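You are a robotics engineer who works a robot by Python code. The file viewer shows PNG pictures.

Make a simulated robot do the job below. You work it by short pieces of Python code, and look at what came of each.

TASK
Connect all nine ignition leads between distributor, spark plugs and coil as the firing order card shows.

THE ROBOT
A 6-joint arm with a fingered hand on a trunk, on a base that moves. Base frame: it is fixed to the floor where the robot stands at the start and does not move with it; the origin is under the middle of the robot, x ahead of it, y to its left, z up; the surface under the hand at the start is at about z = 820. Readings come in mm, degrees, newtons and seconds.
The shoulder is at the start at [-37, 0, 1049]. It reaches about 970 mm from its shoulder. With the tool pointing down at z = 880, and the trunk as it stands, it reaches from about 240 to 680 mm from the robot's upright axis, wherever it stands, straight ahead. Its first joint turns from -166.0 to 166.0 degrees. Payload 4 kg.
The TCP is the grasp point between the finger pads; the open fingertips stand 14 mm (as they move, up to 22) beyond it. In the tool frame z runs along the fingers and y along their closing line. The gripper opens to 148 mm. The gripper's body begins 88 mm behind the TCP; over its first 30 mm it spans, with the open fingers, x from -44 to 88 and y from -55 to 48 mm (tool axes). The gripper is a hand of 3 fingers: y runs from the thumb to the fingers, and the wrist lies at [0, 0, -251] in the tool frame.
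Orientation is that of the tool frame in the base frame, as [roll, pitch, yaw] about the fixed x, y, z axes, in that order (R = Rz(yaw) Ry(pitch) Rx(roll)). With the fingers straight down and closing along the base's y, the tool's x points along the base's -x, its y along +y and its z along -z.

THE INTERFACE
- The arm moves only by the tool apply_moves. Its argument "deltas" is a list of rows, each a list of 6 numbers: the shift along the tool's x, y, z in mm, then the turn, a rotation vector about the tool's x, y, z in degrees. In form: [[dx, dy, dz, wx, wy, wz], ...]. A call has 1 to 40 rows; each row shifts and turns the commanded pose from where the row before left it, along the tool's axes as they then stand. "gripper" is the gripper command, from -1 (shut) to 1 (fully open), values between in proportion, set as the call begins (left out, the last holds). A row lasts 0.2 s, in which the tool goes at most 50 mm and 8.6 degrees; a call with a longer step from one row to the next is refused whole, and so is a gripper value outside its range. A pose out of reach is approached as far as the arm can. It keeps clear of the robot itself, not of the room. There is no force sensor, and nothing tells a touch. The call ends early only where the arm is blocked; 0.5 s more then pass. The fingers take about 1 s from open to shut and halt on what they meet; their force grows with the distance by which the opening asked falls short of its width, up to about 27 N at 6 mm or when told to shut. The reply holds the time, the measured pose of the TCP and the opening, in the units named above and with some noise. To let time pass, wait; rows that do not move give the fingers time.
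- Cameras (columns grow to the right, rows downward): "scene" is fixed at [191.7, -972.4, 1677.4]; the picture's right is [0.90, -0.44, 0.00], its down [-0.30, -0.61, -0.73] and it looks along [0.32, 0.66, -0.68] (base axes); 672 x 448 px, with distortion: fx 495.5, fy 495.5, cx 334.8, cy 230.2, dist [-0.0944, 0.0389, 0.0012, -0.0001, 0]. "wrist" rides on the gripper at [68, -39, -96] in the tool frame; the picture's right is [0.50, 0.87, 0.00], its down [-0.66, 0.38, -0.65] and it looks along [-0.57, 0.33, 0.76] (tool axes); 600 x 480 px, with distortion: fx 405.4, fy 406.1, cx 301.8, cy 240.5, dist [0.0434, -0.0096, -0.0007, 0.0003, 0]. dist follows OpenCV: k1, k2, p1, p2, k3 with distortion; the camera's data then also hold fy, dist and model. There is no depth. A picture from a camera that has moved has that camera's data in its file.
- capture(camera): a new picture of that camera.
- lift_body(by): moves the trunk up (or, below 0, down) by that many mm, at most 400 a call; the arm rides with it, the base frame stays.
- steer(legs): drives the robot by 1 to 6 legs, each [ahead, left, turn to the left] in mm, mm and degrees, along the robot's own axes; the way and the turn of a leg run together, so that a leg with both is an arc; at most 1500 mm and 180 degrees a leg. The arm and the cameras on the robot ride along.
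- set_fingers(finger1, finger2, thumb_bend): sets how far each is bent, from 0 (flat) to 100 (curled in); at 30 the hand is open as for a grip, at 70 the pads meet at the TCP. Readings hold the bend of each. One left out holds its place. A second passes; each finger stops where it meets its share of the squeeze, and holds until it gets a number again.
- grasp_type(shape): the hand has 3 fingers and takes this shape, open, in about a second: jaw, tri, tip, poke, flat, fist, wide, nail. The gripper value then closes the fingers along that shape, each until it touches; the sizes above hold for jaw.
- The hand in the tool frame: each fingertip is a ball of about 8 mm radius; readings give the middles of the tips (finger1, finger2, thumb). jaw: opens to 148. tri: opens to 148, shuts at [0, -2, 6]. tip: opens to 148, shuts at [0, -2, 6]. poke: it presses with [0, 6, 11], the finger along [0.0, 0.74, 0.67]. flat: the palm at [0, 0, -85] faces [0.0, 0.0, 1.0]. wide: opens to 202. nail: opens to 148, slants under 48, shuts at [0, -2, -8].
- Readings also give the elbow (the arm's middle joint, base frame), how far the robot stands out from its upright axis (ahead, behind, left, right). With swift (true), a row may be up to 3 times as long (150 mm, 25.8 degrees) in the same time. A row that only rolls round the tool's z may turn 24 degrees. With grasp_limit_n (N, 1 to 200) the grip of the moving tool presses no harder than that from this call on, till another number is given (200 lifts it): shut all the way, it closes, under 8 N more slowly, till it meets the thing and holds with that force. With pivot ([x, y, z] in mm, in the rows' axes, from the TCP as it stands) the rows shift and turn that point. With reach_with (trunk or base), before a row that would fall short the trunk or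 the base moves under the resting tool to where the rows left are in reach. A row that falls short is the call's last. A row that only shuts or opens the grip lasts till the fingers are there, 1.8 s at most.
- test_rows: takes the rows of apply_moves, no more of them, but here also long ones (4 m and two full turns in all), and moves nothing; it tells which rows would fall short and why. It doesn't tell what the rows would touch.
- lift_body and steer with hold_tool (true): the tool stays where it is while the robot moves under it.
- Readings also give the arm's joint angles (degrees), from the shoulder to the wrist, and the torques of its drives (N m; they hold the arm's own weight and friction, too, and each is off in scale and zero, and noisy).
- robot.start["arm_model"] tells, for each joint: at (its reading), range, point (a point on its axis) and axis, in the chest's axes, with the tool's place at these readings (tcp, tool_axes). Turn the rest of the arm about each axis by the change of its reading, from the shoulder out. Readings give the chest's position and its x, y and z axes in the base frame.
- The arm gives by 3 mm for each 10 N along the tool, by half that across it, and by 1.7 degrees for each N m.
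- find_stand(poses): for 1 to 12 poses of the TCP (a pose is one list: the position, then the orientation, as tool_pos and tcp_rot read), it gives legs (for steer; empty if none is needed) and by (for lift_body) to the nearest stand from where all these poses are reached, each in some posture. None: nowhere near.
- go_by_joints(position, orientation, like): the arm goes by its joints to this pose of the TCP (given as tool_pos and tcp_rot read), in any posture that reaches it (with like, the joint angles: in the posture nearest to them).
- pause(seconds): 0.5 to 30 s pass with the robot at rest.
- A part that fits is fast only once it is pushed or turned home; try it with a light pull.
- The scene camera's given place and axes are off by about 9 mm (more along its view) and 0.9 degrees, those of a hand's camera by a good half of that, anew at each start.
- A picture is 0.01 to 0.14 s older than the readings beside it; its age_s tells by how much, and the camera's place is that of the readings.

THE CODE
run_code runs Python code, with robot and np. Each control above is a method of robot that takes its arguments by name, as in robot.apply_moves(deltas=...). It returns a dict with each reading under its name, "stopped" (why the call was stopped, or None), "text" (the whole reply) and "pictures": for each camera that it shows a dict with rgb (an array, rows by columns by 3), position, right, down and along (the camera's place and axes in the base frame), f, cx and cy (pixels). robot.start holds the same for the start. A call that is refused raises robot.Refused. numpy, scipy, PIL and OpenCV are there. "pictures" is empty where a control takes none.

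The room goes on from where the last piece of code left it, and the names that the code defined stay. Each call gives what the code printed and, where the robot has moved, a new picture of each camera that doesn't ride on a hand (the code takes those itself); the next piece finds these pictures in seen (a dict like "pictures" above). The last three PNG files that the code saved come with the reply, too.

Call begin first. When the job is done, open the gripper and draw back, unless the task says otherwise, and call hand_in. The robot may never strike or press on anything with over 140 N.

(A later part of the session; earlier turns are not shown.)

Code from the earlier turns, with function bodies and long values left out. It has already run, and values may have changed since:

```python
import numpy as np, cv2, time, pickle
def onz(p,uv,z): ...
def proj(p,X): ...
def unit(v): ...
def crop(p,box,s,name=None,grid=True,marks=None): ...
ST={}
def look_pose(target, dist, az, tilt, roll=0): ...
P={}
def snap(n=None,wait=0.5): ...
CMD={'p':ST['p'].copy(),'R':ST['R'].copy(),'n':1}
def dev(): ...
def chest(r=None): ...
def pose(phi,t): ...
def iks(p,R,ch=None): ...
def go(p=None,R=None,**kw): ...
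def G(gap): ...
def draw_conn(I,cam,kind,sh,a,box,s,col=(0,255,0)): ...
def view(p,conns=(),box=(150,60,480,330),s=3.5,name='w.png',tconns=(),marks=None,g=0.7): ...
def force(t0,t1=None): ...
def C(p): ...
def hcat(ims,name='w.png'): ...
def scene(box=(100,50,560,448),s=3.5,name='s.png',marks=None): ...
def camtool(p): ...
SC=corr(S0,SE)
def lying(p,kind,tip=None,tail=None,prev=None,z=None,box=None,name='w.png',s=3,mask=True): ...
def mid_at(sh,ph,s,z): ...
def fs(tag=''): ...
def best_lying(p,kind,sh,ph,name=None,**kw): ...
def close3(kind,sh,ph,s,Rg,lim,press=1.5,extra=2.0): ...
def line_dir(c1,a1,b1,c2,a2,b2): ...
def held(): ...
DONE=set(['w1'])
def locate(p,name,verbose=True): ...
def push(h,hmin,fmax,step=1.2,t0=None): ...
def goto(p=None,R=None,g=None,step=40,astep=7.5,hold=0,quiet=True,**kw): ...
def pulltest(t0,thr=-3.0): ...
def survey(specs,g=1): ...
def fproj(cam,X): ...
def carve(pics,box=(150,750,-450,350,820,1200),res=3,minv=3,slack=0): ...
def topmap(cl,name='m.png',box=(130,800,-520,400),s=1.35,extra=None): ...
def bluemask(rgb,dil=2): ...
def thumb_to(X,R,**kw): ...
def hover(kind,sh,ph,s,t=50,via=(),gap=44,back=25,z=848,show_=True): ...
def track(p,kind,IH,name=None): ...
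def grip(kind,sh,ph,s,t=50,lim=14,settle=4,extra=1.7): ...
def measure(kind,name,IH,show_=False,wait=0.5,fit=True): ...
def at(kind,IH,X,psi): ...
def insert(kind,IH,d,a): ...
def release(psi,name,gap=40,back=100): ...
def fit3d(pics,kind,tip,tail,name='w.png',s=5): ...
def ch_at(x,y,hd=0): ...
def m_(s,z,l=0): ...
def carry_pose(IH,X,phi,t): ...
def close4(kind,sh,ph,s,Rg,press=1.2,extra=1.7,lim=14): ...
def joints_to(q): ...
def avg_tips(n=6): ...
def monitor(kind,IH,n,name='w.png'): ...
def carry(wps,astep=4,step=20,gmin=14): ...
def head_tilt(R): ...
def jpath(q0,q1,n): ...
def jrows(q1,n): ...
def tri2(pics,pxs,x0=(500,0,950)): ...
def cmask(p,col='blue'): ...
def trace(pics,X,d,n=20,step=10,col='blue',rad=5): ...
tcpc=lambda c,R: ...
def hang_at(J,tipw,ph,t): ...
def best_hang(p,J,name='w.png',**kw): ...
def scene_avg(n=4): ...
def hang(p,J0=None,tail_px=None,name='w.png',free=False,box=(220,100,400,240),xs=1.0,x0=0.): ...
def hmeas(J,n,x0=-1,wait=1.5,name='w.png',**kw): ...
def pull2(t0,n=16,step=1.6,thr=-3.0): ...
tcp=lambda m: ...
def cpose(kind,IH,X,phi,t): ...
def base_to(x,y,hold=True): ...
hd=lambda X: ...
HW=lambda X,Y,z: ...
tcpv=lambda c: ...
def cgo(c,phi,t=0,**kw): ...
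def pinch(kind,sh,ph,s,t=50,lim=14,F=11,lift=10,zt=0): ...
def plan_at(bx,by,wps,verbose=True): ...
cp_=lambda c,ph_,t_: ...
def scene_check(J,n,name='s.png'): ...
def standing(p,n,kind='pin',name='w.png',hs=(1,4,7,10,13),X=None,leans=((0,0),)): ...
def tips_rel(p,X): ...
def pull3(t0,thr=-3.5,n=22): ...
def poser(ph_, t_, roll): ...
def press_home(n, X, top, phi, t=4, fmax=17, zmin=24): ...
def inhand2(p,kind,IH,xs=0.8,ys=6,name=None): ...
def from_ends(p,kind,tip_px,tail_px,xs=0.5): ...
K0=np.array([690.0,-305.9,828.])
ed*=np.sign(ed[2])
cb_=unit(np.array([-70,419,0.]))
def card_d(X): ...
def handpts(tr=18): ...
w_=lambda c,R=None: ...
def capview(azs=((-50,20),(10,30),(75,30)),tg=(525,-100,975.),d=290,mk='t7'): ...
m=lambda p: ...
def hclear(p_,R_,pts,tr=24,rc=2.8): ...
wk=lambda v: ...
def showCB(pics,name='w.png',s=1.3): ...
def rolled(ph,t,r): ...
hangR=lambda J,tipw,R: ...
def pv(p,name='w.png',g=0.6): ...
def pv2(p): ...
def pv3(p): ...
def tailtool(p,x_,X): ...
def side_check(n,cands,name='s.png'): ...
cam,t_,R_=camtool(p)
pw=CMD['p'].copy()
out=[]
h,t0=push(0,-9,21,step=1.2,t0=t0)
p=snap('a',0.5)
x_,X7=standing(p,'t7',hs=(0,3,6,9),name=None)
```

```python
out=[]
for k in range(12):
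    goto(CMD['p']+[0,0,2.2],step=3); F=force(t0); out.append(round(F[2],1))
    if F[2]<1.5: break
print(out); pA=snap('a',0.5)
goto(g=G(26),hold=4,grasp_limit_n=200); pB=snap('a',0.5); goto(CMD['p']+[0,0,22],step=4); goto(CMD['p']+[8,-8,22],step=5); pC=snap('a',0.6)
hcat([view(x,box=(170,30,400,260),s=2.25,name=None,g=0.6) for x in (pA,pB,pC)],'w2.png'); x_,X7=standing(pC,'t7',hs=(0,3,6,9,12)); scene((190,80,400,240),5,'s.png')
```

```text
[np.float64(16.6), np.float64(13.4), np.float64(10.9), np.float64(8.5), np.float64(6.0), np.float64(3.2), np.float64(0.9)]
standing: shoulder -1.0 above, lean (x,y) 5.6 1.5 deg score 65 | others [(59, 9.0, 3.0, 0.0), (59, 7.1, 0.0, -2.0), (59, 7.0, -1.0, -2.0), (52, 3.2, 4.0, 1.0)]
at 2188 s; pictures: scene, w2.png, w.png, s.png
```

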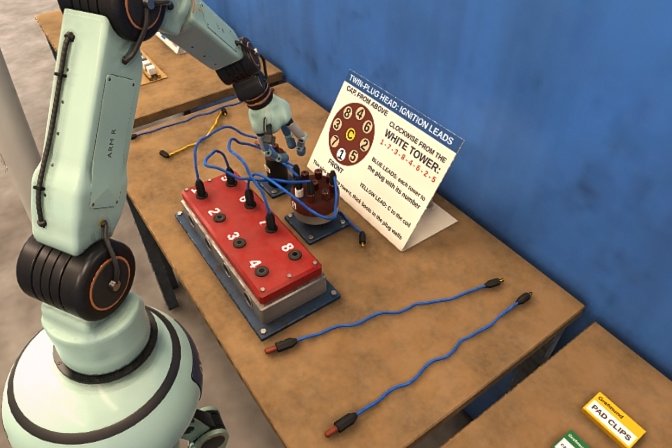

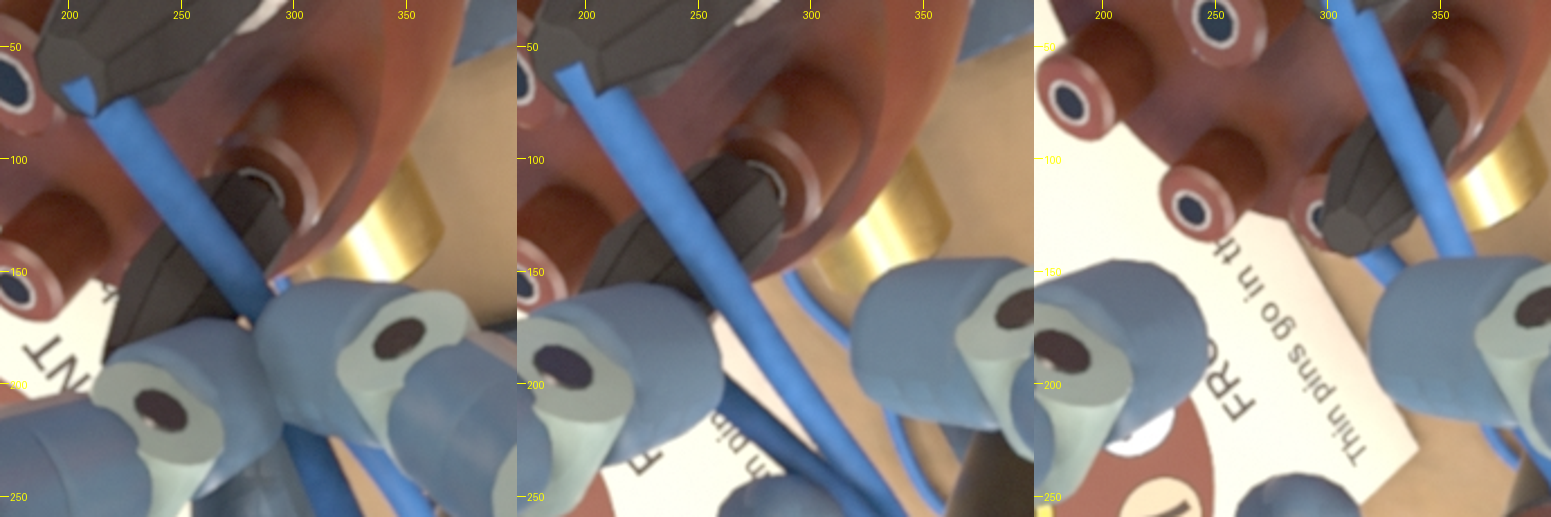

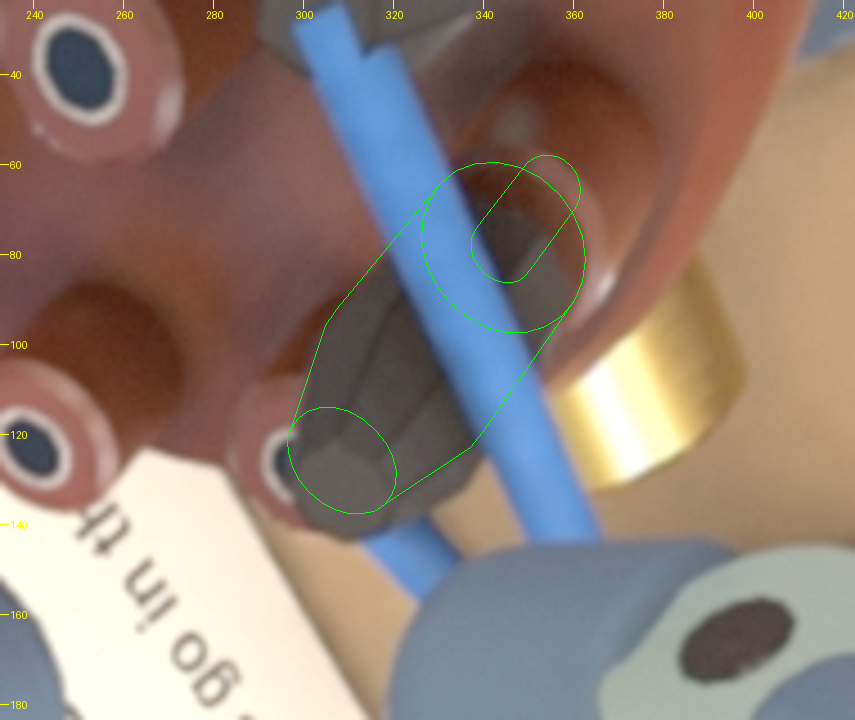

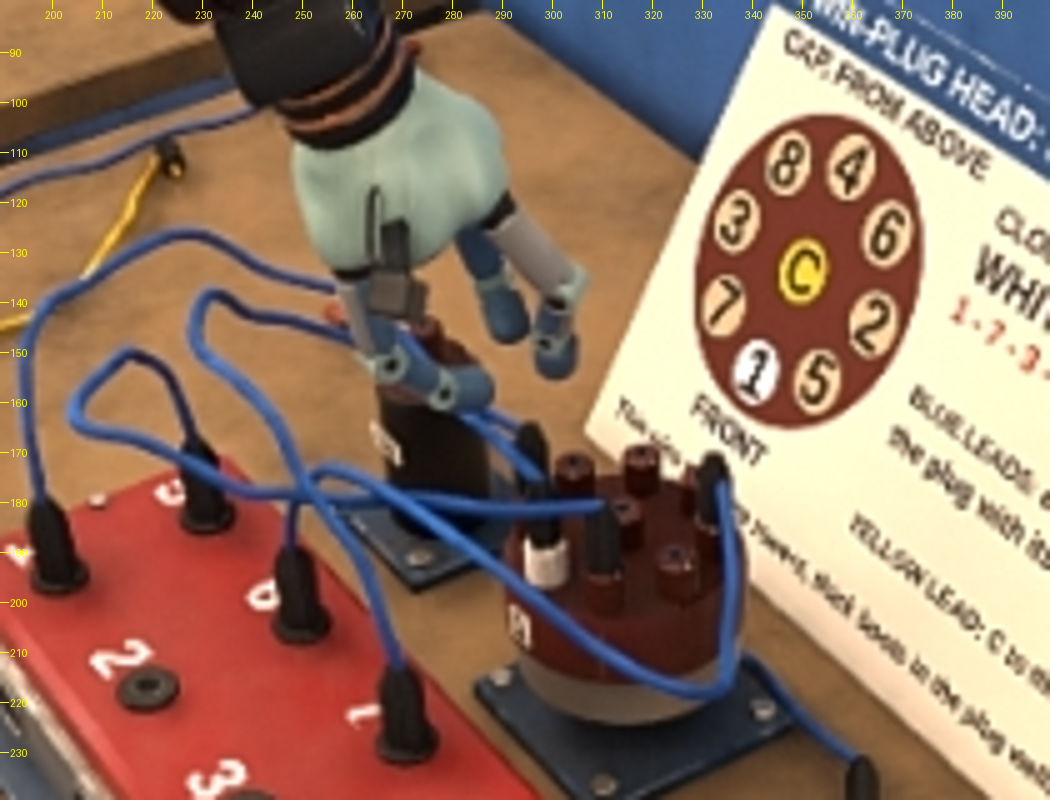

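```python
top=onz(C(pC),(309,131),X7[2]+42.3)-X7; print(top,X7)
R=pose(-48,4); go(X7+[0,0,85]-R@np.array([0,0,6.]),R,g=-1,step=6,astep=3,grasp_limit_n=27)
h,t0=press_home('t7',X7,np.r_[np.clip(top[:2],-2.5,2.5),42.3],-48,fmax=18); print(h, CMD['p']-X7, dev())
```

```text
[-0.86 -1.62 42.3 ] [514.75 -94.   957.72]
53.7:(-0,-0,0.8) 52.5:(-0,-0,0.5) 51.3:(-0,-0,0.5) 50.1:(-0,-0,0.4) 48.9:(-0,0,0.2) 47.7:(0,-0,0.3) 46.5:(0,-0,1.1) 45.3:(-0,-0,6.0)
43.7:(0,0,7.8) 42.5:(0,1,8.2) 41.3:(-0,1,10.5) 40.1:(-1,1,10.0) 38.9:(-0,1,9.8) 37.7:(-0,0,9.2) 36.5:(-1,0,13.3) 35.3:(-0,0,12.6) 34.1:(0,1,15.7) 32.9:(0,0,17.4) 31.7:(1,0,18.7)
31.69999999999995 [ 0.04  1.1  37.69] (array([-0.99, -0.8 ,  8.7 ]), array([ 0.27, -0.16, -0.1 ]))
at 2202 s; pictures: scene
```

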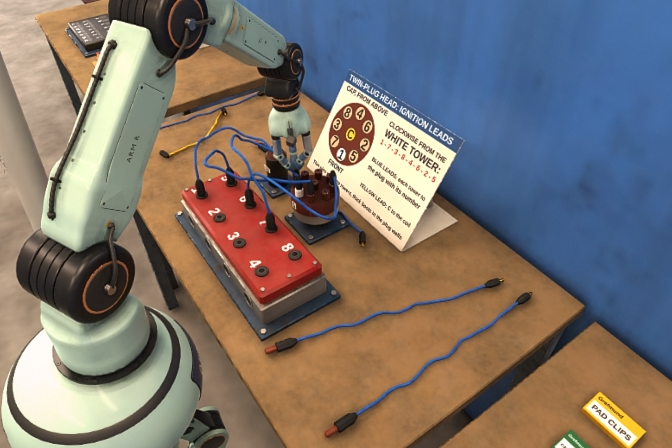

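```python
goto(CMD['p']+[0,0,30],step=6); goto(CMD['p']+[0,0,90],step=15); DONE.add('t7')
S4=capview(((-40,35),(20,45),(75,40)),tg=(520,-100,968),d=270)
for s_ in S4: standing(s_,'t7',hs=(0,3,6),name=None)
scene((190,80,400,240),5,'s.png')
```

```text
standing: shoulder 1.7 above, lean (x,y) -1.7 2.2 deg score 43 | others [(43, 1.9, -2.0, 2.0), (43, 1.7, -2.0, 2.0)]
standing: shoulder 1.4 above, lean (x,y) -3.3 -1.5 deg score 97 | others [(97, 1.4, -3.0, -2.0), (97, 1.4, -3.0, -2.0)]
standing: shoulder 8.9 above, lean (x,y) -2.0 -2.1 deg score 65 | others [(65, 8.9, -2.0, -2.0), (51, 2.5, 0.0, 0.0)]
at 2216 s; pictures: scene, w.png, s.png
```

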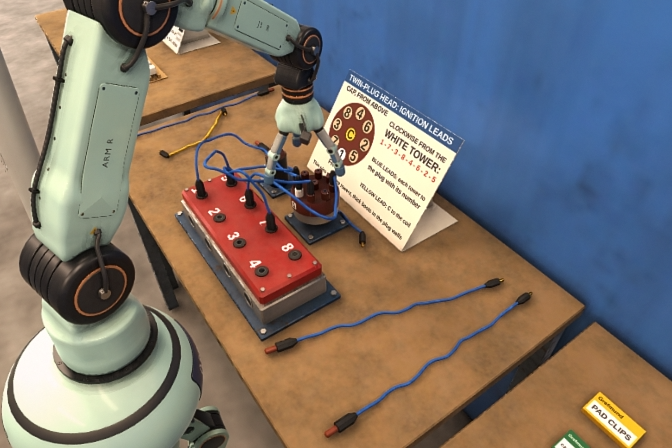

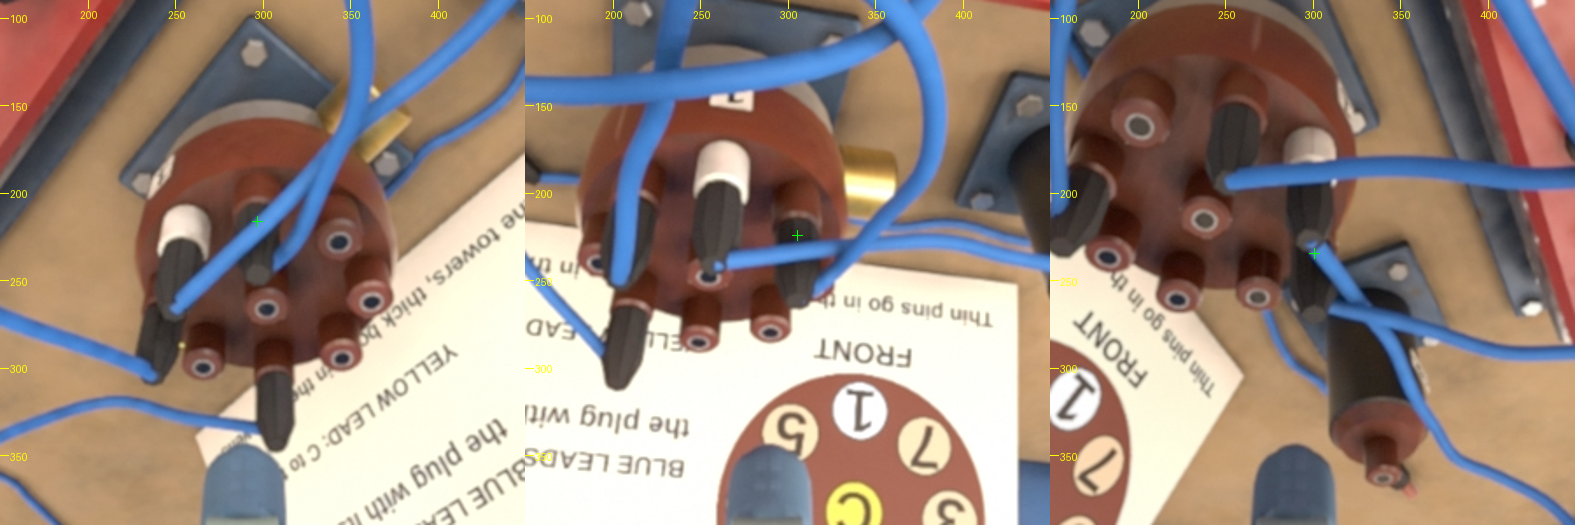

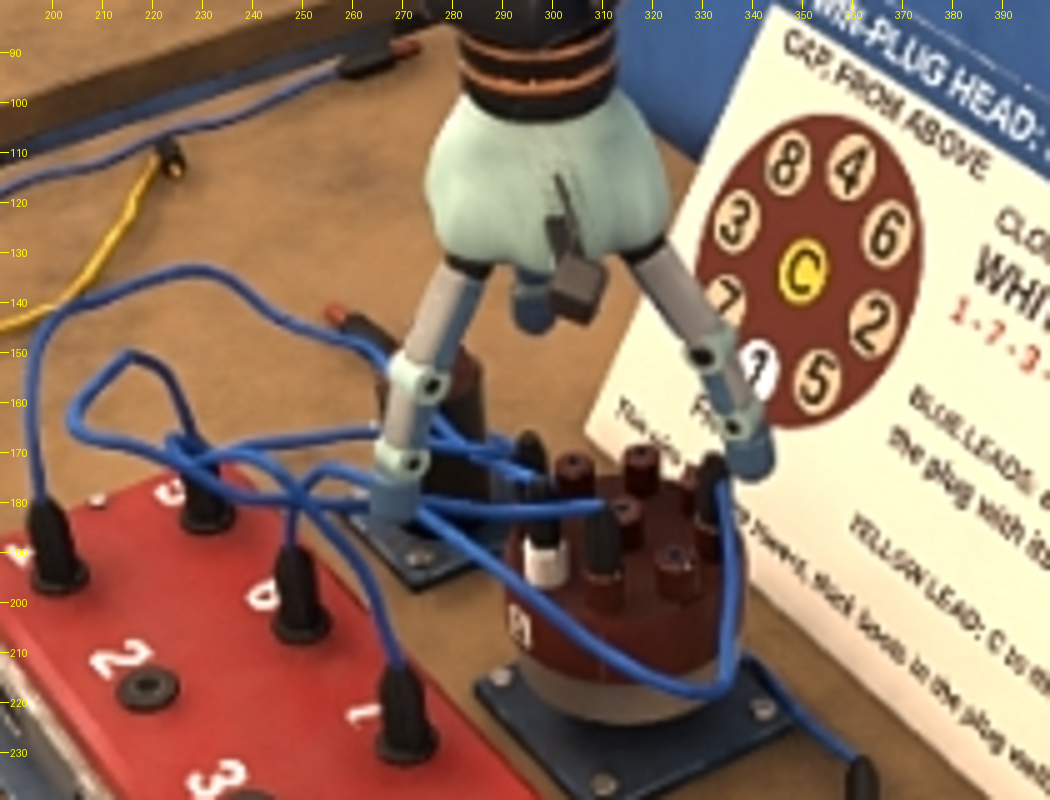

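```python
go(CMD['p']+[0,0,130],step=20); go([450,-250,1230],pose(290,0),step=25,astep=7)
base_to(20,-130,hold=False); print(CMD['p'])
tg=np.array([385,-80,1000.]); S6=[]
for az,t_ in [(-60,22),(10,15),(80,25)]:
    w=look_pose(tg,390,az,t_); print(w[0]); go(*w,astep=7,step=25); S6.append(snap('sv',0.6))
CB={}
CB['5']=trace(S6,P['w5']+[0,0,46],[0,0,1],n=45,rad=4)
CB['6']=trace(S6,P['w6']+[0,0,46],[0,0,1],n=45,rad=4)
CB['1']=trace(S6,P['w1']+[0,0,46],[0,0,1],n=45,rad=4)
CB['7']=trace(S6,P['w7']+[0,0,46],[0,0,1],n=45,rad=4)
for k in CB: print(k,[tuple(int(v) for v in x) for x in CB[k][::3]])
showCB(S6[:2]); showCB(S6[2:],'w2.png')
```

```text
base [22.5, -134.4, -0.3] None gap 146.8
[ 402.55   16.89 1229.77]
[ 333.41    9.03 1245.44]
[ 313.91  -92.7  1256.15]
[ 365.09 -193.87 1239.72]
5 [(378, 3, 973), (373, -2, 1002), (363, -11, 1030), (349, -29, 1050), (344, -54, 1067), (327, -79, 1075), (311, -104, 1080)]
6 [(394, -94, 973), (398, -103, 1002), (406, -121, 1026), (416, -148, 1039), (430, -175, 1040), (441, -203, 1038), (455, -229, 1028), (472, -242, 1006), (491, -256, 986), (515, -266, 970), (535, -252, 949), (552, -228, 940), (567, -202, 948), (577, -178, 965), (585, -153, 980)]
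1 [(300, -9, 973), (303, 0, 1002), (312, 17, 1025), (332, 39, 1035), (357, 56, 1027), (385, 68, 1023), (414, 74, 1017), (435, 64, 994), (459, 49, 980), (481, 31, 970), (493, 9, 951), (504, -13, 935), (514, -36, 918), (532, -47, 895), (548, -66, 875), (561, -62, 846)]
7 [(411, -192, 973), (405, -191, 1003), (398, -189, 1032), (385, -185, 1059), (370, -173, 1083), (353, -147, 1093)]
at 2233 s; pictures: scene, w.png, w2.png
```

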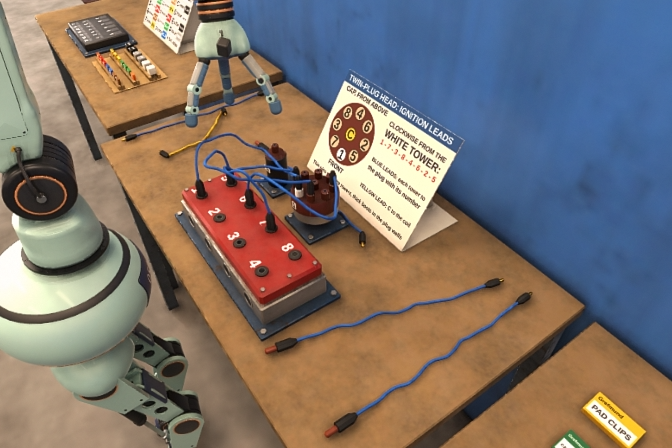

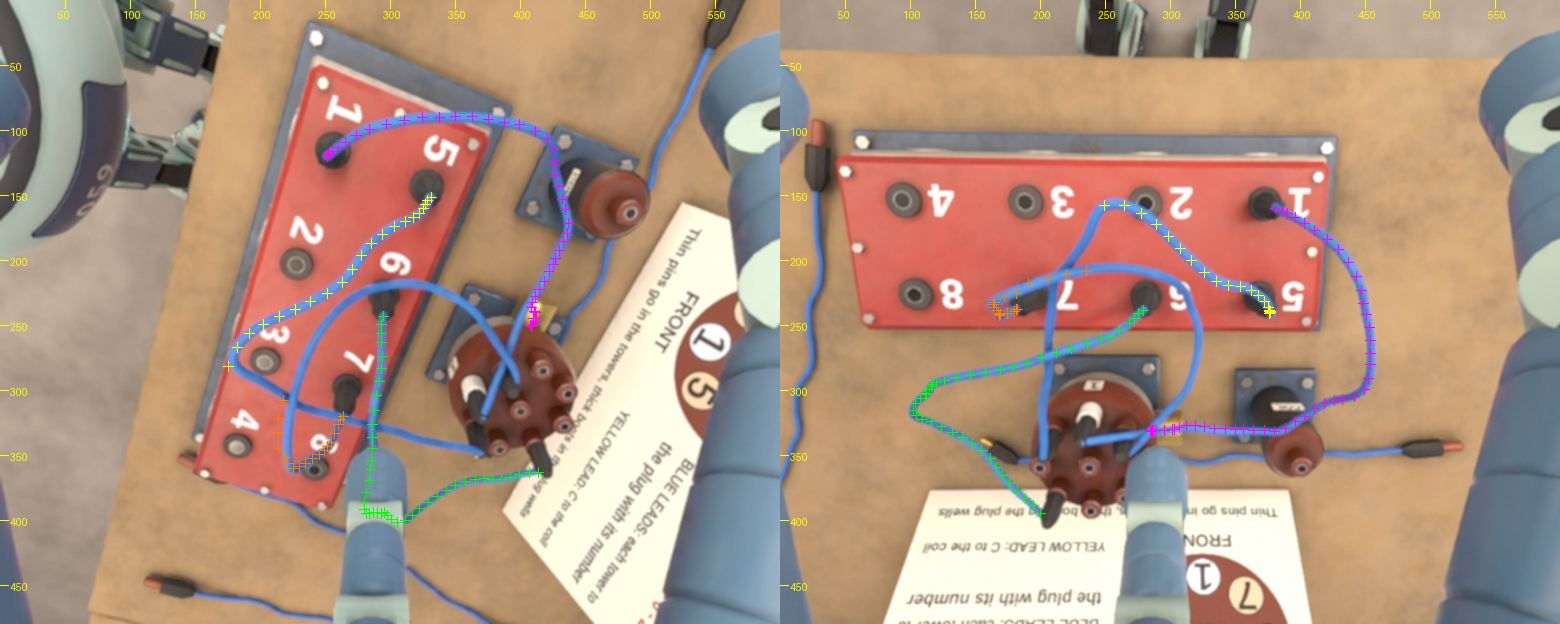

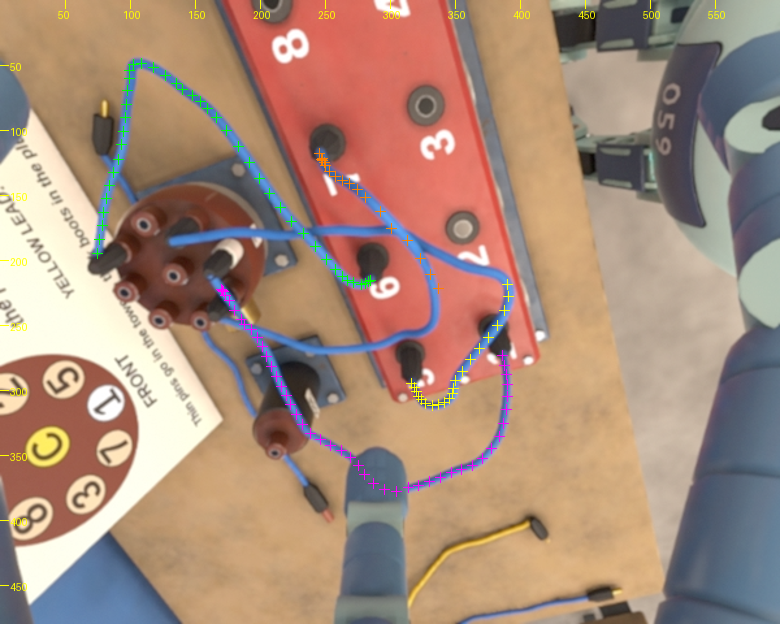

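```python
base_to(-5,120,hold=False); print(CMD['p'])
w=look_pose(np.array([555,205,830.]),300,130-180+0,15); print(w[0])
for az,t_ in [(55,18),(-150,10),(20,15)]:
    w=look_pose(np.array([555,205,830.]),290,az,t_); q,e=iks(*w,chest()); print(az,w[0],e,q.round())
print(ST['r']['joint angles'])
for ph_,t_ in [(110,48),(110,42),(115,42)]:
    R_=pose(ph_,t_); p_=np.array([558,195,835.]); q,e=iks(p_,R_,chest()); print(ph_,t_,e,q.round(),'coil',hclear(p_,R_,[P['coil']-[0,0,z] for z in (35,60,90)],30,30),'card',min(card_d(p_+R_@x)-r for x,r in handpts(30)),'loop1',hclear(p_,R_,CB['1'][:30],30))
```

```text
base [-1.6, 121.1, -0.9] None gap 146.8
[ 339.11   60.61 1239.62]
[523.43 242.37 999.21]
55 [523.8  160.17 986.91] 0.05703193893384144 [-12.  43.   0.  78. -17.  72. -96.]
-150 [582.85 221.26 992.98] 0.07764361625978454 [ -5.  29.   0. 107.  51.  16.  47.]
20 [511.52 189.   989.55] 0.009265084158746766 [-10.  48.   0.  69.  -5.  84. -69.]
[-1.6, -7.0, 0.0, 108.7, -16.0, 77.4, -134.6]
110 48 0.010515139999892892 [ 8. 71.  0. 59. 42. 78. 39.] coil 2.666064815354588 card -78.74807841562533 loop1 75.70803882753164
110 42 0.008149804216376023 [ 7. 68.  0. 64. 39. 72. 40.] coil 5.060897960899268 card -71.70759831505687 loop1 77.15887936879568
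115 42 0.013668065212999994 [ 6. 70.  0. 60. 36. 75. 39.] coil 12.455899734805683 card -81.8767633253234 loop1 87.00570833371351
at 2236 s; pictures: scene
```

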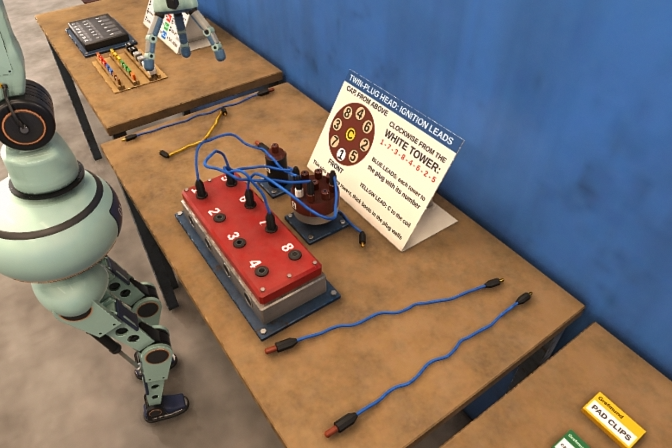

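```python
def card_d(X):
    v=np.array(X)-K0; a=np.clip(v@cb_,0,432); b=np.clip(v@ed,-8,290); return np.linalg.norm(v-a*cb_-b*ed)
go([470,200,1200],pose(200,0),step=25,astep=7,g=G(100))
w=look_pose(np.array([555,195,830.]),310,-150,12); go(*w,step=20,astep=7); p=snap('a',0.6); view(p,box=(0,0,600,480),s=1.7,name='w.png'); print(CMD['p'])
```

```text
[ 591.36  216.18 1011.32]
at 2244 s; pictures: scene, w.png
```

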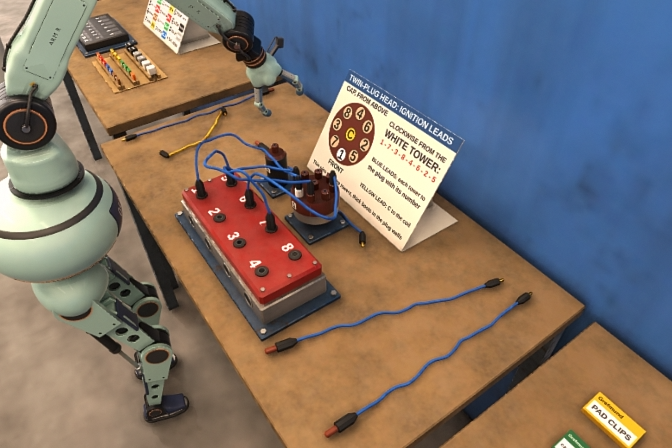

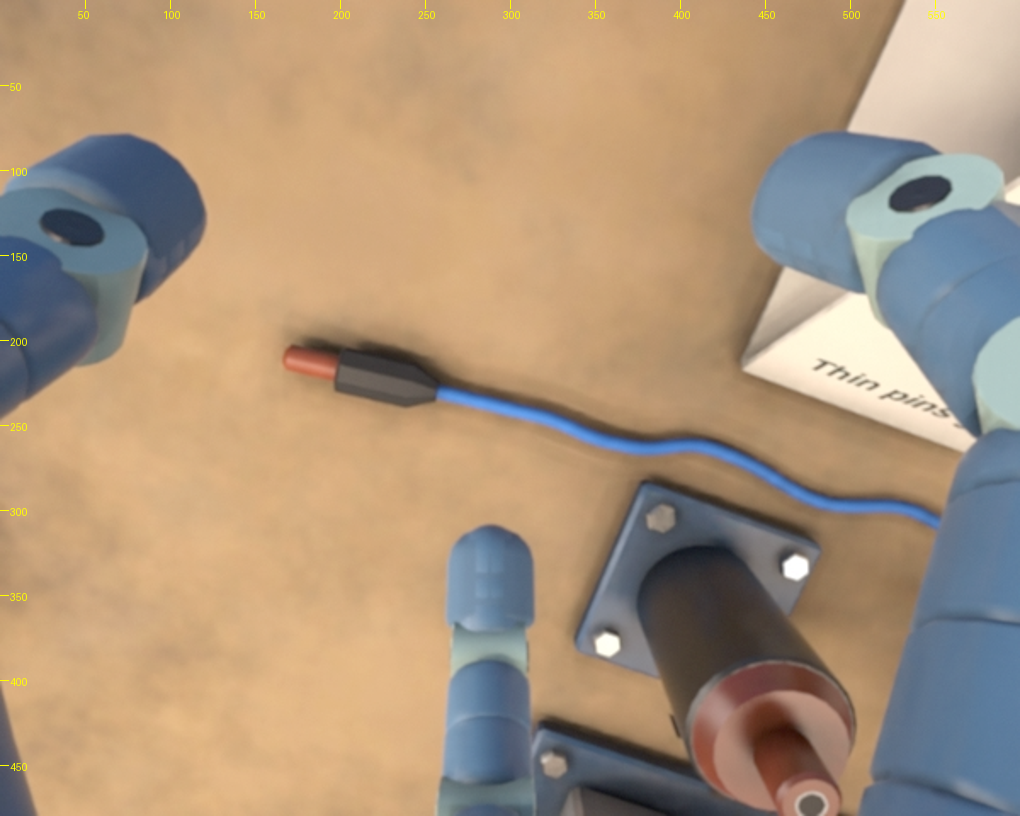

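```python
sh,ph=lying(p,'boot',(167,209),(257,231),name=None); sh,ph=best_lying(p,'boot',sh,ph)
print('card corner',onz(C(p),(437,213),826),'coil plate',onz(C(p),(378,283),826))
coilb=[P['coil']-[0,0,z] for z in (45,60,80,100,120)]
for t_ in (48,44,40):
  for dph in (0,6):
    R_=pose(ph+dph,t_); r_=22+8; out=[]
    for s_,z_ in [(23+35,893),(23+25,848),(27,835)]:
        p_=mid_at(sh,ph,s_,z_)-R_@np.array([0,r_/2,6]); out.append((round(hclear(p_,R_,coilb,30,29)),round(min(card_d(p_+R_@x)-r for x,r in handpts(30)))))
    print(t_,dph,out)
```

```text
len 68.7 lying sh [533.52 262.64 829.3 ] ph 106.5 res 0.12 n 176
score 203 lying sh [533.51 262.64 829.3 ] ph 106.5 res 0.13 n 176
card corner [624.35 107.02 826.  ] coil plate [555.   116.47 826.  ]
48 0 [(33, 57), (14, 51), (17, 54)]
48 6 [(33, 59), (21, 44), (27, 46)]
44 0 [(38, 59), (20, 56), (25, 60)]
44 6 [(36, 62), (27, 50), (34, 53)]
40 0 [(42, 62), (27, 60), (34, 67)]
40 6 [(39, 66), (33, 57), (41, 61)]
at 2244 s; pictures: none, as the robot has not moved
```

```python
Rg=pose(ph,44); via=[(mid_at(sh,ph,40,1010),Rg)]
sh,ph=hover('boot',sh,ph,23,t=44,via=via); scene((190,40,400,240),4.5,'s.png')
```

```text
path: margin 38 jump 7 min|q5| 27 end [ 6. 46.  0. 77. 41. 77. 48.]
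path: margin 39 jump 3 min|q5| 72 end [ 7. 57.  0. 74. 43. 72. 42.]
path: margin 45 jump 2 min|q5| 68 end [ 6. 62.  0. 73. 44. 68. 40.]
score 120 lying sh [534.02 265.14 829.3 ] ph 106.0 res 0.22 n 135
at 2250 s; pictures: scene, w.png, s.png
```

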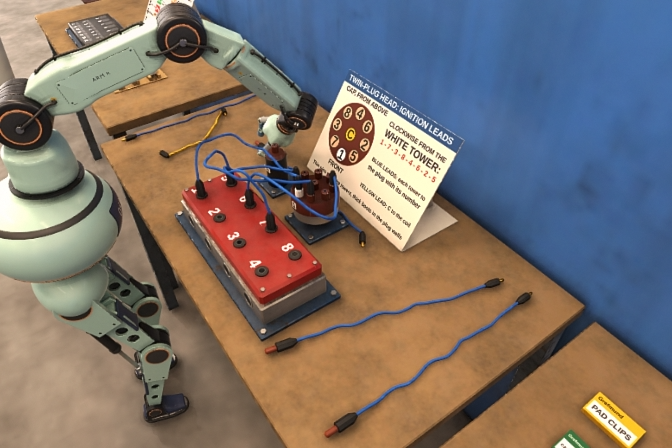

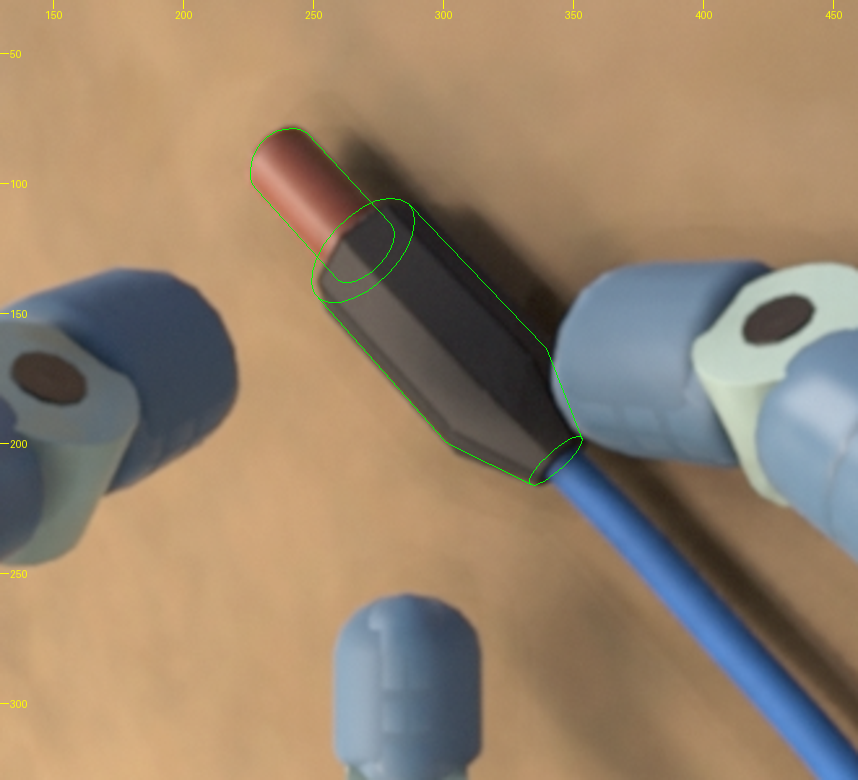

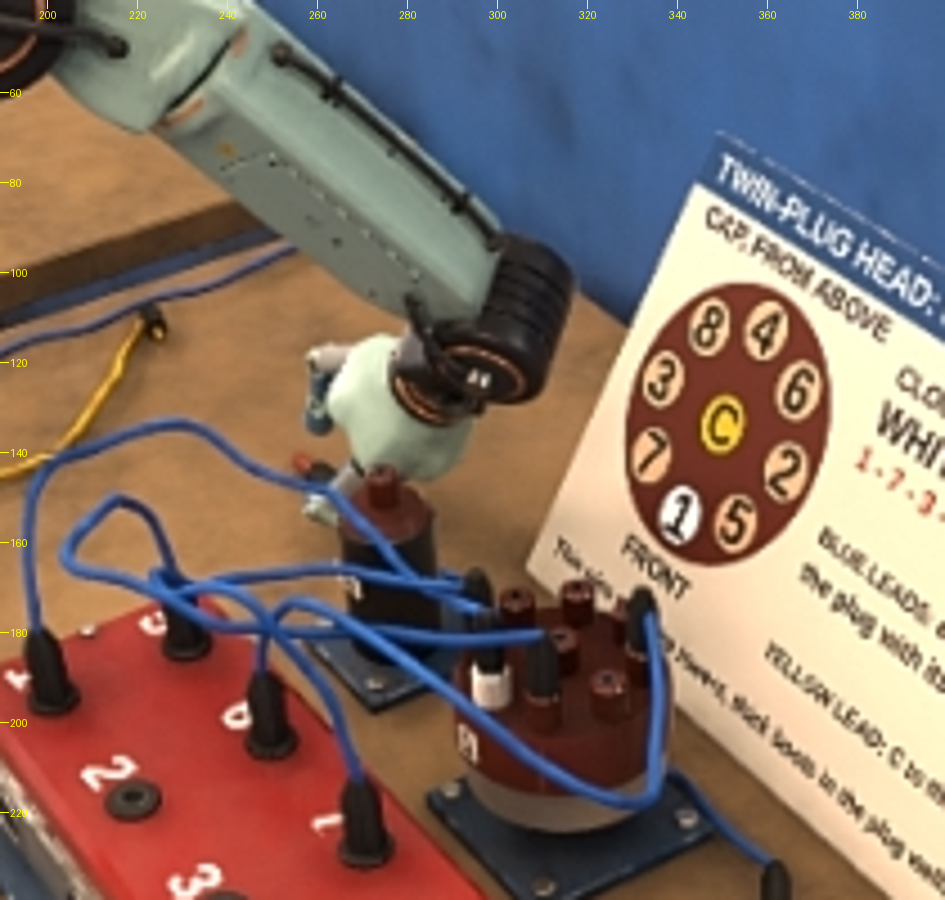

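```python
IH=pinch('boot',sh,ph,24,t=44,lim=20,F=7)
carry([cpose('boot',IH,[522,350,880],102,42),cpose('boot',IH,[520,440,950],98,38)],astep=2.5,step=10); I1=crop(robot.capture(camera='scene')['pictures']['scene'],(140,20,400,260),3,None)
carry([cpose('boot',IH,[512,540,1040],100,30),cpose('boot',IH,[495,610,1110],110,20)],astep=2.5,step=10); I2=crop(robot.capture(camera='scene')['pictures']['scene'],(140,20,400,260),3,None); hcat([I1,I2],'s.png')
```

```text
contact 840.6 [1.02 0.32 2.49] [0.4  0.04 0.6 ]
press 1.7/10.1/35.9 2.3/10.2/35.2 3.7/9.4/34.9 6.5/9.0/34.8 8.7/8.9/35.0
ask 22.6 [66.0, 66.0, 64.0] [[14.5, 7.2, 4.5], [-14.4, 6.0, 5.0], [0.1, -15.7, 3.9]]
shut 23.2 [66.0, 67.0, 64.0] [[15.5, 6.3, 3.7], [-13.4, 5.4, 3.8], [-0.1, -15.3, 4.1]]
score 112 inhand sh [  0.36 -10.17  22.4 ] theta 40.9 yaw 0.0 tip [  0.37 -25.23  39.78] res 0.27 n 113 | finger s [24.94 25.08 13.38] up [-0.83 -0.84 14.03]
gaps [21.4, 21.0]
carried 21.0 [66.0, 66.0, 65.0] [[14.2, 8.2, 3.6], [-14.1, 6.9, 4.0], [0.5, -12.9, 4.4]]
gaps [21.5, 21.4]
carried 21.4 [66.0, 66.0, 65.0] [[14.2, 8.2, 3.6], [-14.1, 6.9, 4.0], [0.5, -12.9, 4.4]]
at 2275 s; pictures: scene, s.png
```

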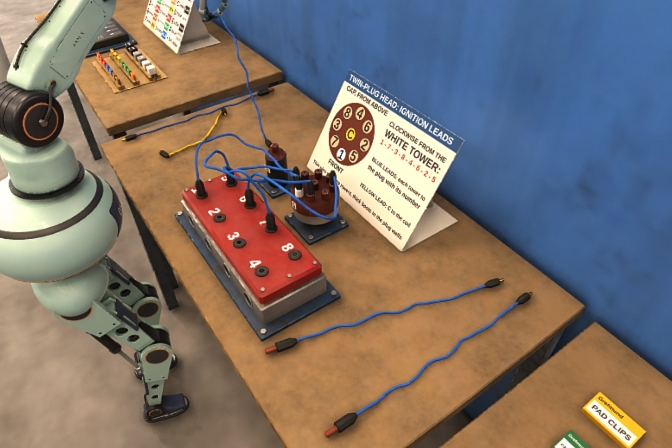

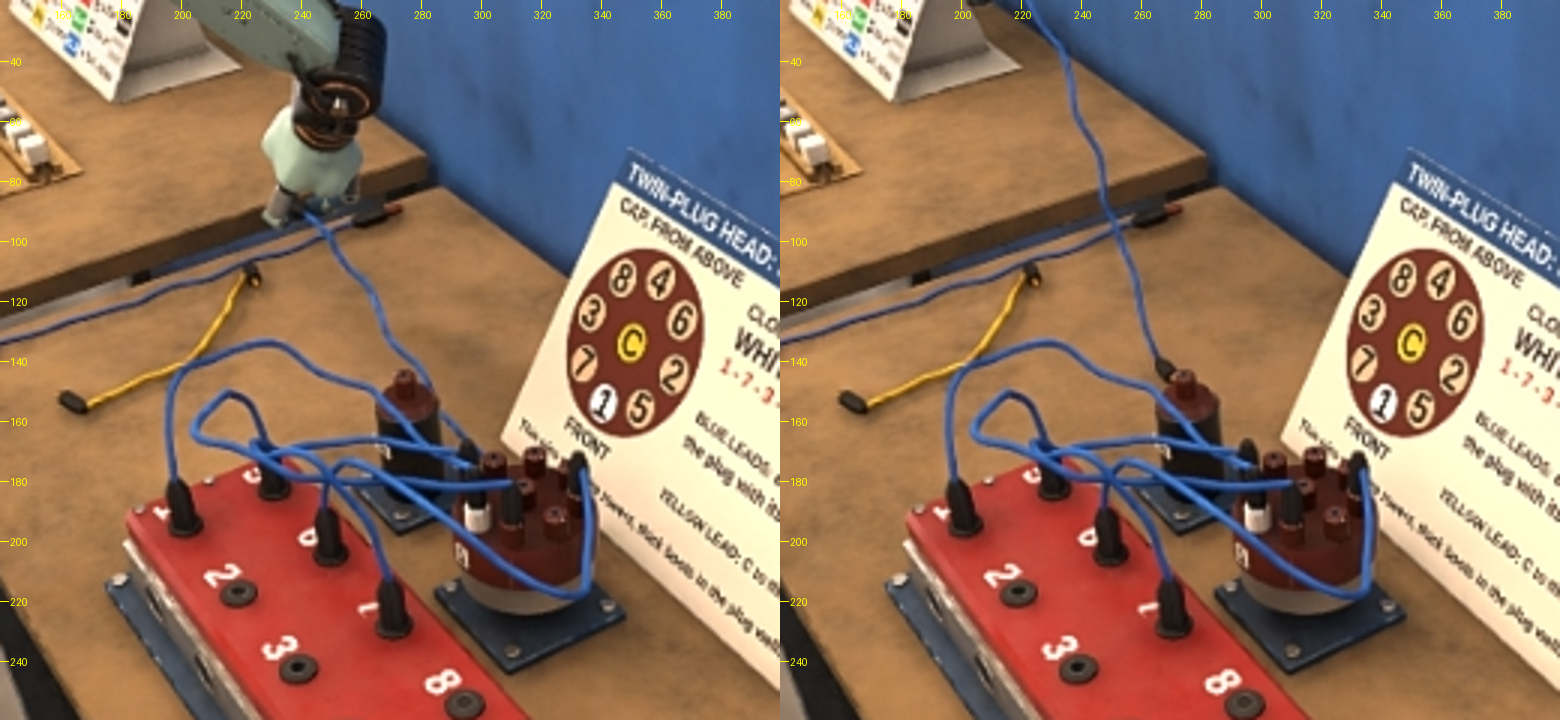

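```python
b5=trace(S6,P['t5']+[-10,0,37],[-1,0,.3],n=27,rad=3.5); print([tuple(int(v) for v in x) for x in b5[::3]])
b7=trace(S6,P['t7']+[-6,10,33],[-.5,.8,.1],n=28,rad=3.5); print([tuple(int(v) for v in x) for x in b7[::3]])
CB['5']=np.r_[CB['5'],b5[::-1]]; CB['7']=np.r_[CB['7'],b7[::-1]]; CB['1']=CB['1'][:27]; showCB(S6[:2])
ALL=np.concatenate(list(CB.values()))
for psi in (200,215,230,245):
    print(psi,[ {k:round(hclear(*at('boot',IH,P['w2']+[0,0,h_],psi),CB[k],17)) for k in '1567'} for h_ in (30,-23)])
```

```text
[(514, -155, 994), (486, -156, 1003), (458, -156, 1016), (429, -154, 1026), (400, -154, 1035), (373, -152, 1048), (348, -142, 1063), (324, -130, 1077)]
[(508, -84, 990), (483, -67, 980), (455, -53, 987), (426, -48, 992), (397, -51, 999), (372, -63, 1013), (355, -78, 1035), (349, -103, 1051), (352, -132, 1059), (363, -159, 1069)]
200 [{'1': 68, '5': 11, '6': 63, '7': 24}, {'1': 52, '5': 34, '6': 65, '7': 55}]
215 [{'1': 72, '5': 8, '6': 59, '7': 12}, {'1': 59, '5': 31, '6': 59, '7': 48}]
230 [{'1': 78, '5': -2, '6': 54, '7': 0}, {'1': 67, '5': 28, '6': 51, '7': 40}]
245 [{'1': 82, '5': -7, '6': 45, '7': -9}, {'1': 74, '5': 26, '6': 43, '7': 31}]
at 2275 s; pictures: w.png
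```

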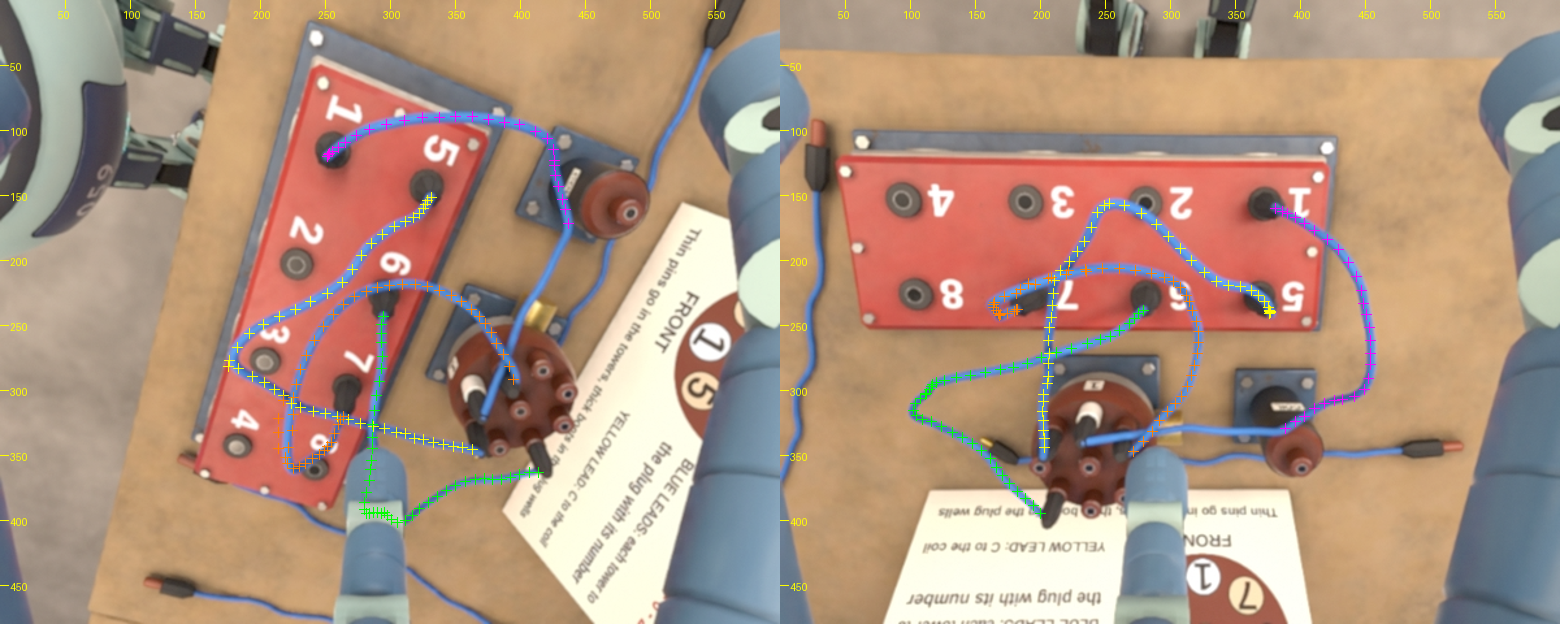

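```python
psi=220
WA=[cpose('boot',IH,[430,480,1220],150,5),cpose('boot',IH,[340,330,1260],215,-12),cpose('boot',IH,[250,150,1240],255,-15)]
WB=[WA[-1],cpose('boot',IH,[220,0,1150],255,-12),cpose('boot',IH,[225,-90,1030],240,-25),at('boot',IH,[275,-112,965],225),at('boot',IH,P['w2']+[0,0,18],psi),at('boot',IH,P['w2']+[0,0,-35],psi)]
for b in [(-2,121),(-60,121),(-100,100)]: plan_at(*b,[(CMD['p'],CMD['R'])]+WA)
for b in [(-105,100),(-105,0),(-105,-60),(-105,-130),(-105,-200),(-150,-60),(-150,-130)]: plan_at(*b,WB)
```

```text
(-2, 121) margin 20 jump 11 q5 72 44/17/79/102 51/1/95/65 96/-1/73/-2 117/15/81/-83
(-60, 121) margin -999 jump 24 q5 73 28/16/86/101 16/2/112/63 87/0/74/-7 109/15/79/-82
(-100, 100) margin -999 jump 20 q5 94 10/16/94/103 10/2/113/62 -10/-1/157/-8 -10/109/164/35
(-105, 100) margin 25 jump 6 q5 48 103/14/78/-78 115/14/69/-104 119/32/57/-125 118/57/55/-140 117/64/50/-138 116/70/47/-146
(-105, 0) margin 15 jump 8 q5 42 101/11/73/-61 119/13/65/-87 130/36/50/-118 132/68/48/-144 129/77/43/-144 129/86/42/-155
(-105, -60) margin 8 jump 10 q5 39 97/9/72/-51 119/12/63/-76 135/38/45/-111 138/77/43/-146 135/87/39/-147 135/98/39/-161
(-105, -130) margin 3 jump 13 q5 35 91/7/71/-42 117/10/60/-62 138/40/39/-101 144/89/38/-149 140/101/35/-152 140/113/38/-167
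(-105, -200) margin -1 jump 18 q5 28 83/5/71/-34 113/7/59/-50 139/39/32/-88 147/105/33/-152 142/117/31/-156 142/129/36/-171
(-150, -60) margin 15 jump 10 q5 38 90/10/73/-54 112/12/63/-76 128/38/45/-107 131/76/42/-141 128/85/38/-141 128/95/38/-153
(-150, -130) margin 10 jump 13 q5 34 84/8/73/-45 110/10/61/-64 131/39/39/-98 137/87/37/-143 132/97/33/-144 132/109/35/-159
at 2275 s; pictures: none, as the robot has not moved
```

```python
plan_at(-105,20,[WA[1]]+WB)
carry(WA[:2],astep=3,step=12); I1=crop(robot.capture(camera='scene')['pictures']['scene'],(100,0,400,260),2.6,None)
base_to(-105,20,hold=True)
carry(WA[2:],astep=3,step=12); snap('a',1); I2=crop(robot.capture(camera='scene')['pictures']['scene'],(100,0,400,260),2.6,None); hcat([I1,I2],'s.png')
```

```text
(-105, 20) margin 17 jump 9 q5 43 67/-2/79/0 102/12/74/-64 118/14/66/-91 128/35/51/-120 129/65/49/-143 127/74/44/-143 127/82/43/-154
gaps [21.4, 21.4]
carried 21.4 [66.0, 66.0, 65.0] [[14.2, 8.2, 3.6], [-14.1, 6.9, 4.0], [0.5, -12.9, 4.4]]
base [-106.3, 21.1, -0.8] None gap 21.4
gaps [21.0]
carried 21.0 [66.0, 66.0, 65.0] [[13.9, 6.9, 4.2], [-14.1, 6.9, 4.0], [0.1, -13.1, 3.4]]
at 2293 s; pictures: scene, s.png
```

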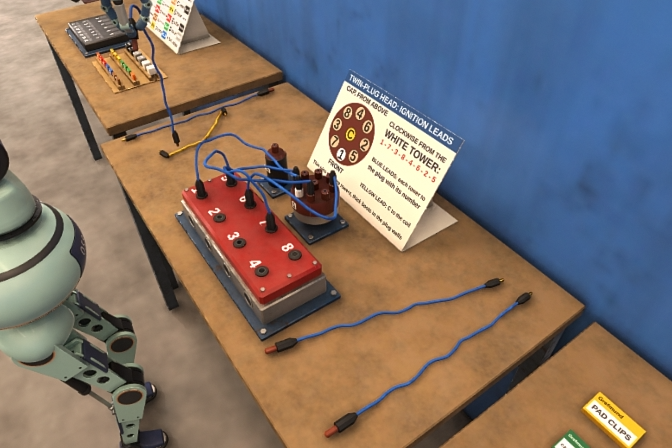

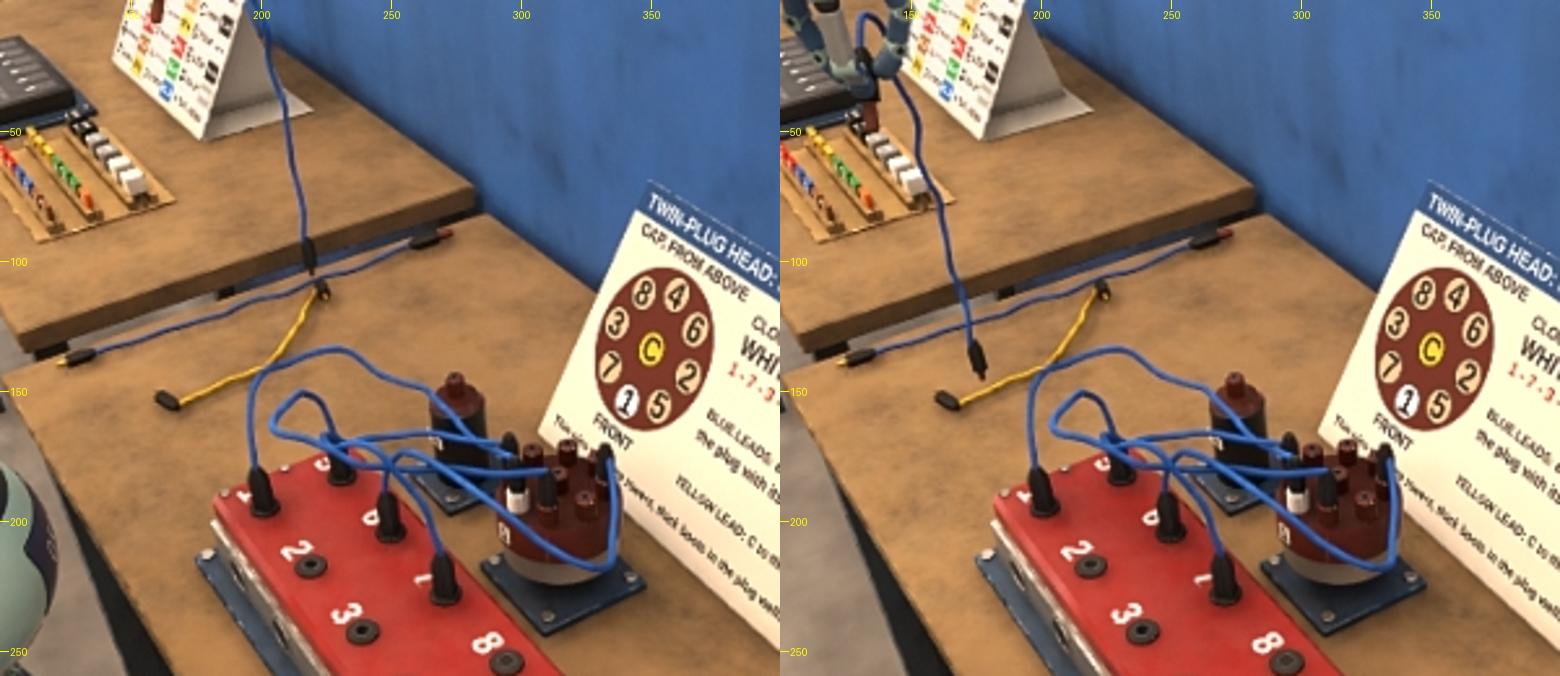

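```python
carry([cpose('boot',IH,[215,110,1160],262,-15),cpose('boot',IH,[205,0,1110],260,-12),cpose('boot',IH,[220,-90,1020],245,-25)],astep=3,step=10)
I1=crop(robot.capture(camera='scene')['pictures']['scene'],(100,40,400,300),2.6,None)
IH=track(snap('a',0.5),'boot',IH)
carry([at('boot',IH,[272,-112,962],228)],astep=2.5,step=8); p=snap('a',0.6); I2=crop(robot.capture(camera='scene')['pictures']['scene'],(100,40,400,300),2.6,None); hcat([I1,I2],'s.png')
IH=track(p,'boot',IH); view(p,tconns=[('boot',)+IH],box=(100,0,600,480),s=1.8,name='w.png')
```

```text
gaps [21.0, 20.9, 20.9]
carried 20.9 [66.0, 67.0, 65.0] [[13.9, 6.9, 4.2], [-14.1, 6.9, 4.0], [-0.1, -12.9, 3.2]]
track score 98 theta 38.5 yaw 0.1 tip [  0.04 -23.48  42.57] s [25.91 26.13 14.4 ] up [ 0.11  0.23 16.23]
gaps [20.9]
carried 20.9 [66.0, 67.0, 65.0] [[13.9, 6.9, 4.2], [-14.1, 6.9, 4.0], [-0.1, -12.9, 3.2]]
track score 97 theta 38.4 yaw 0.0 tip [ -0.05 -23.47  42.69] s [26.02 26.19 14.51] up [ 0.12  0.24 16.25]
at 2306 s; pictures: scene, s.png, w.png
```

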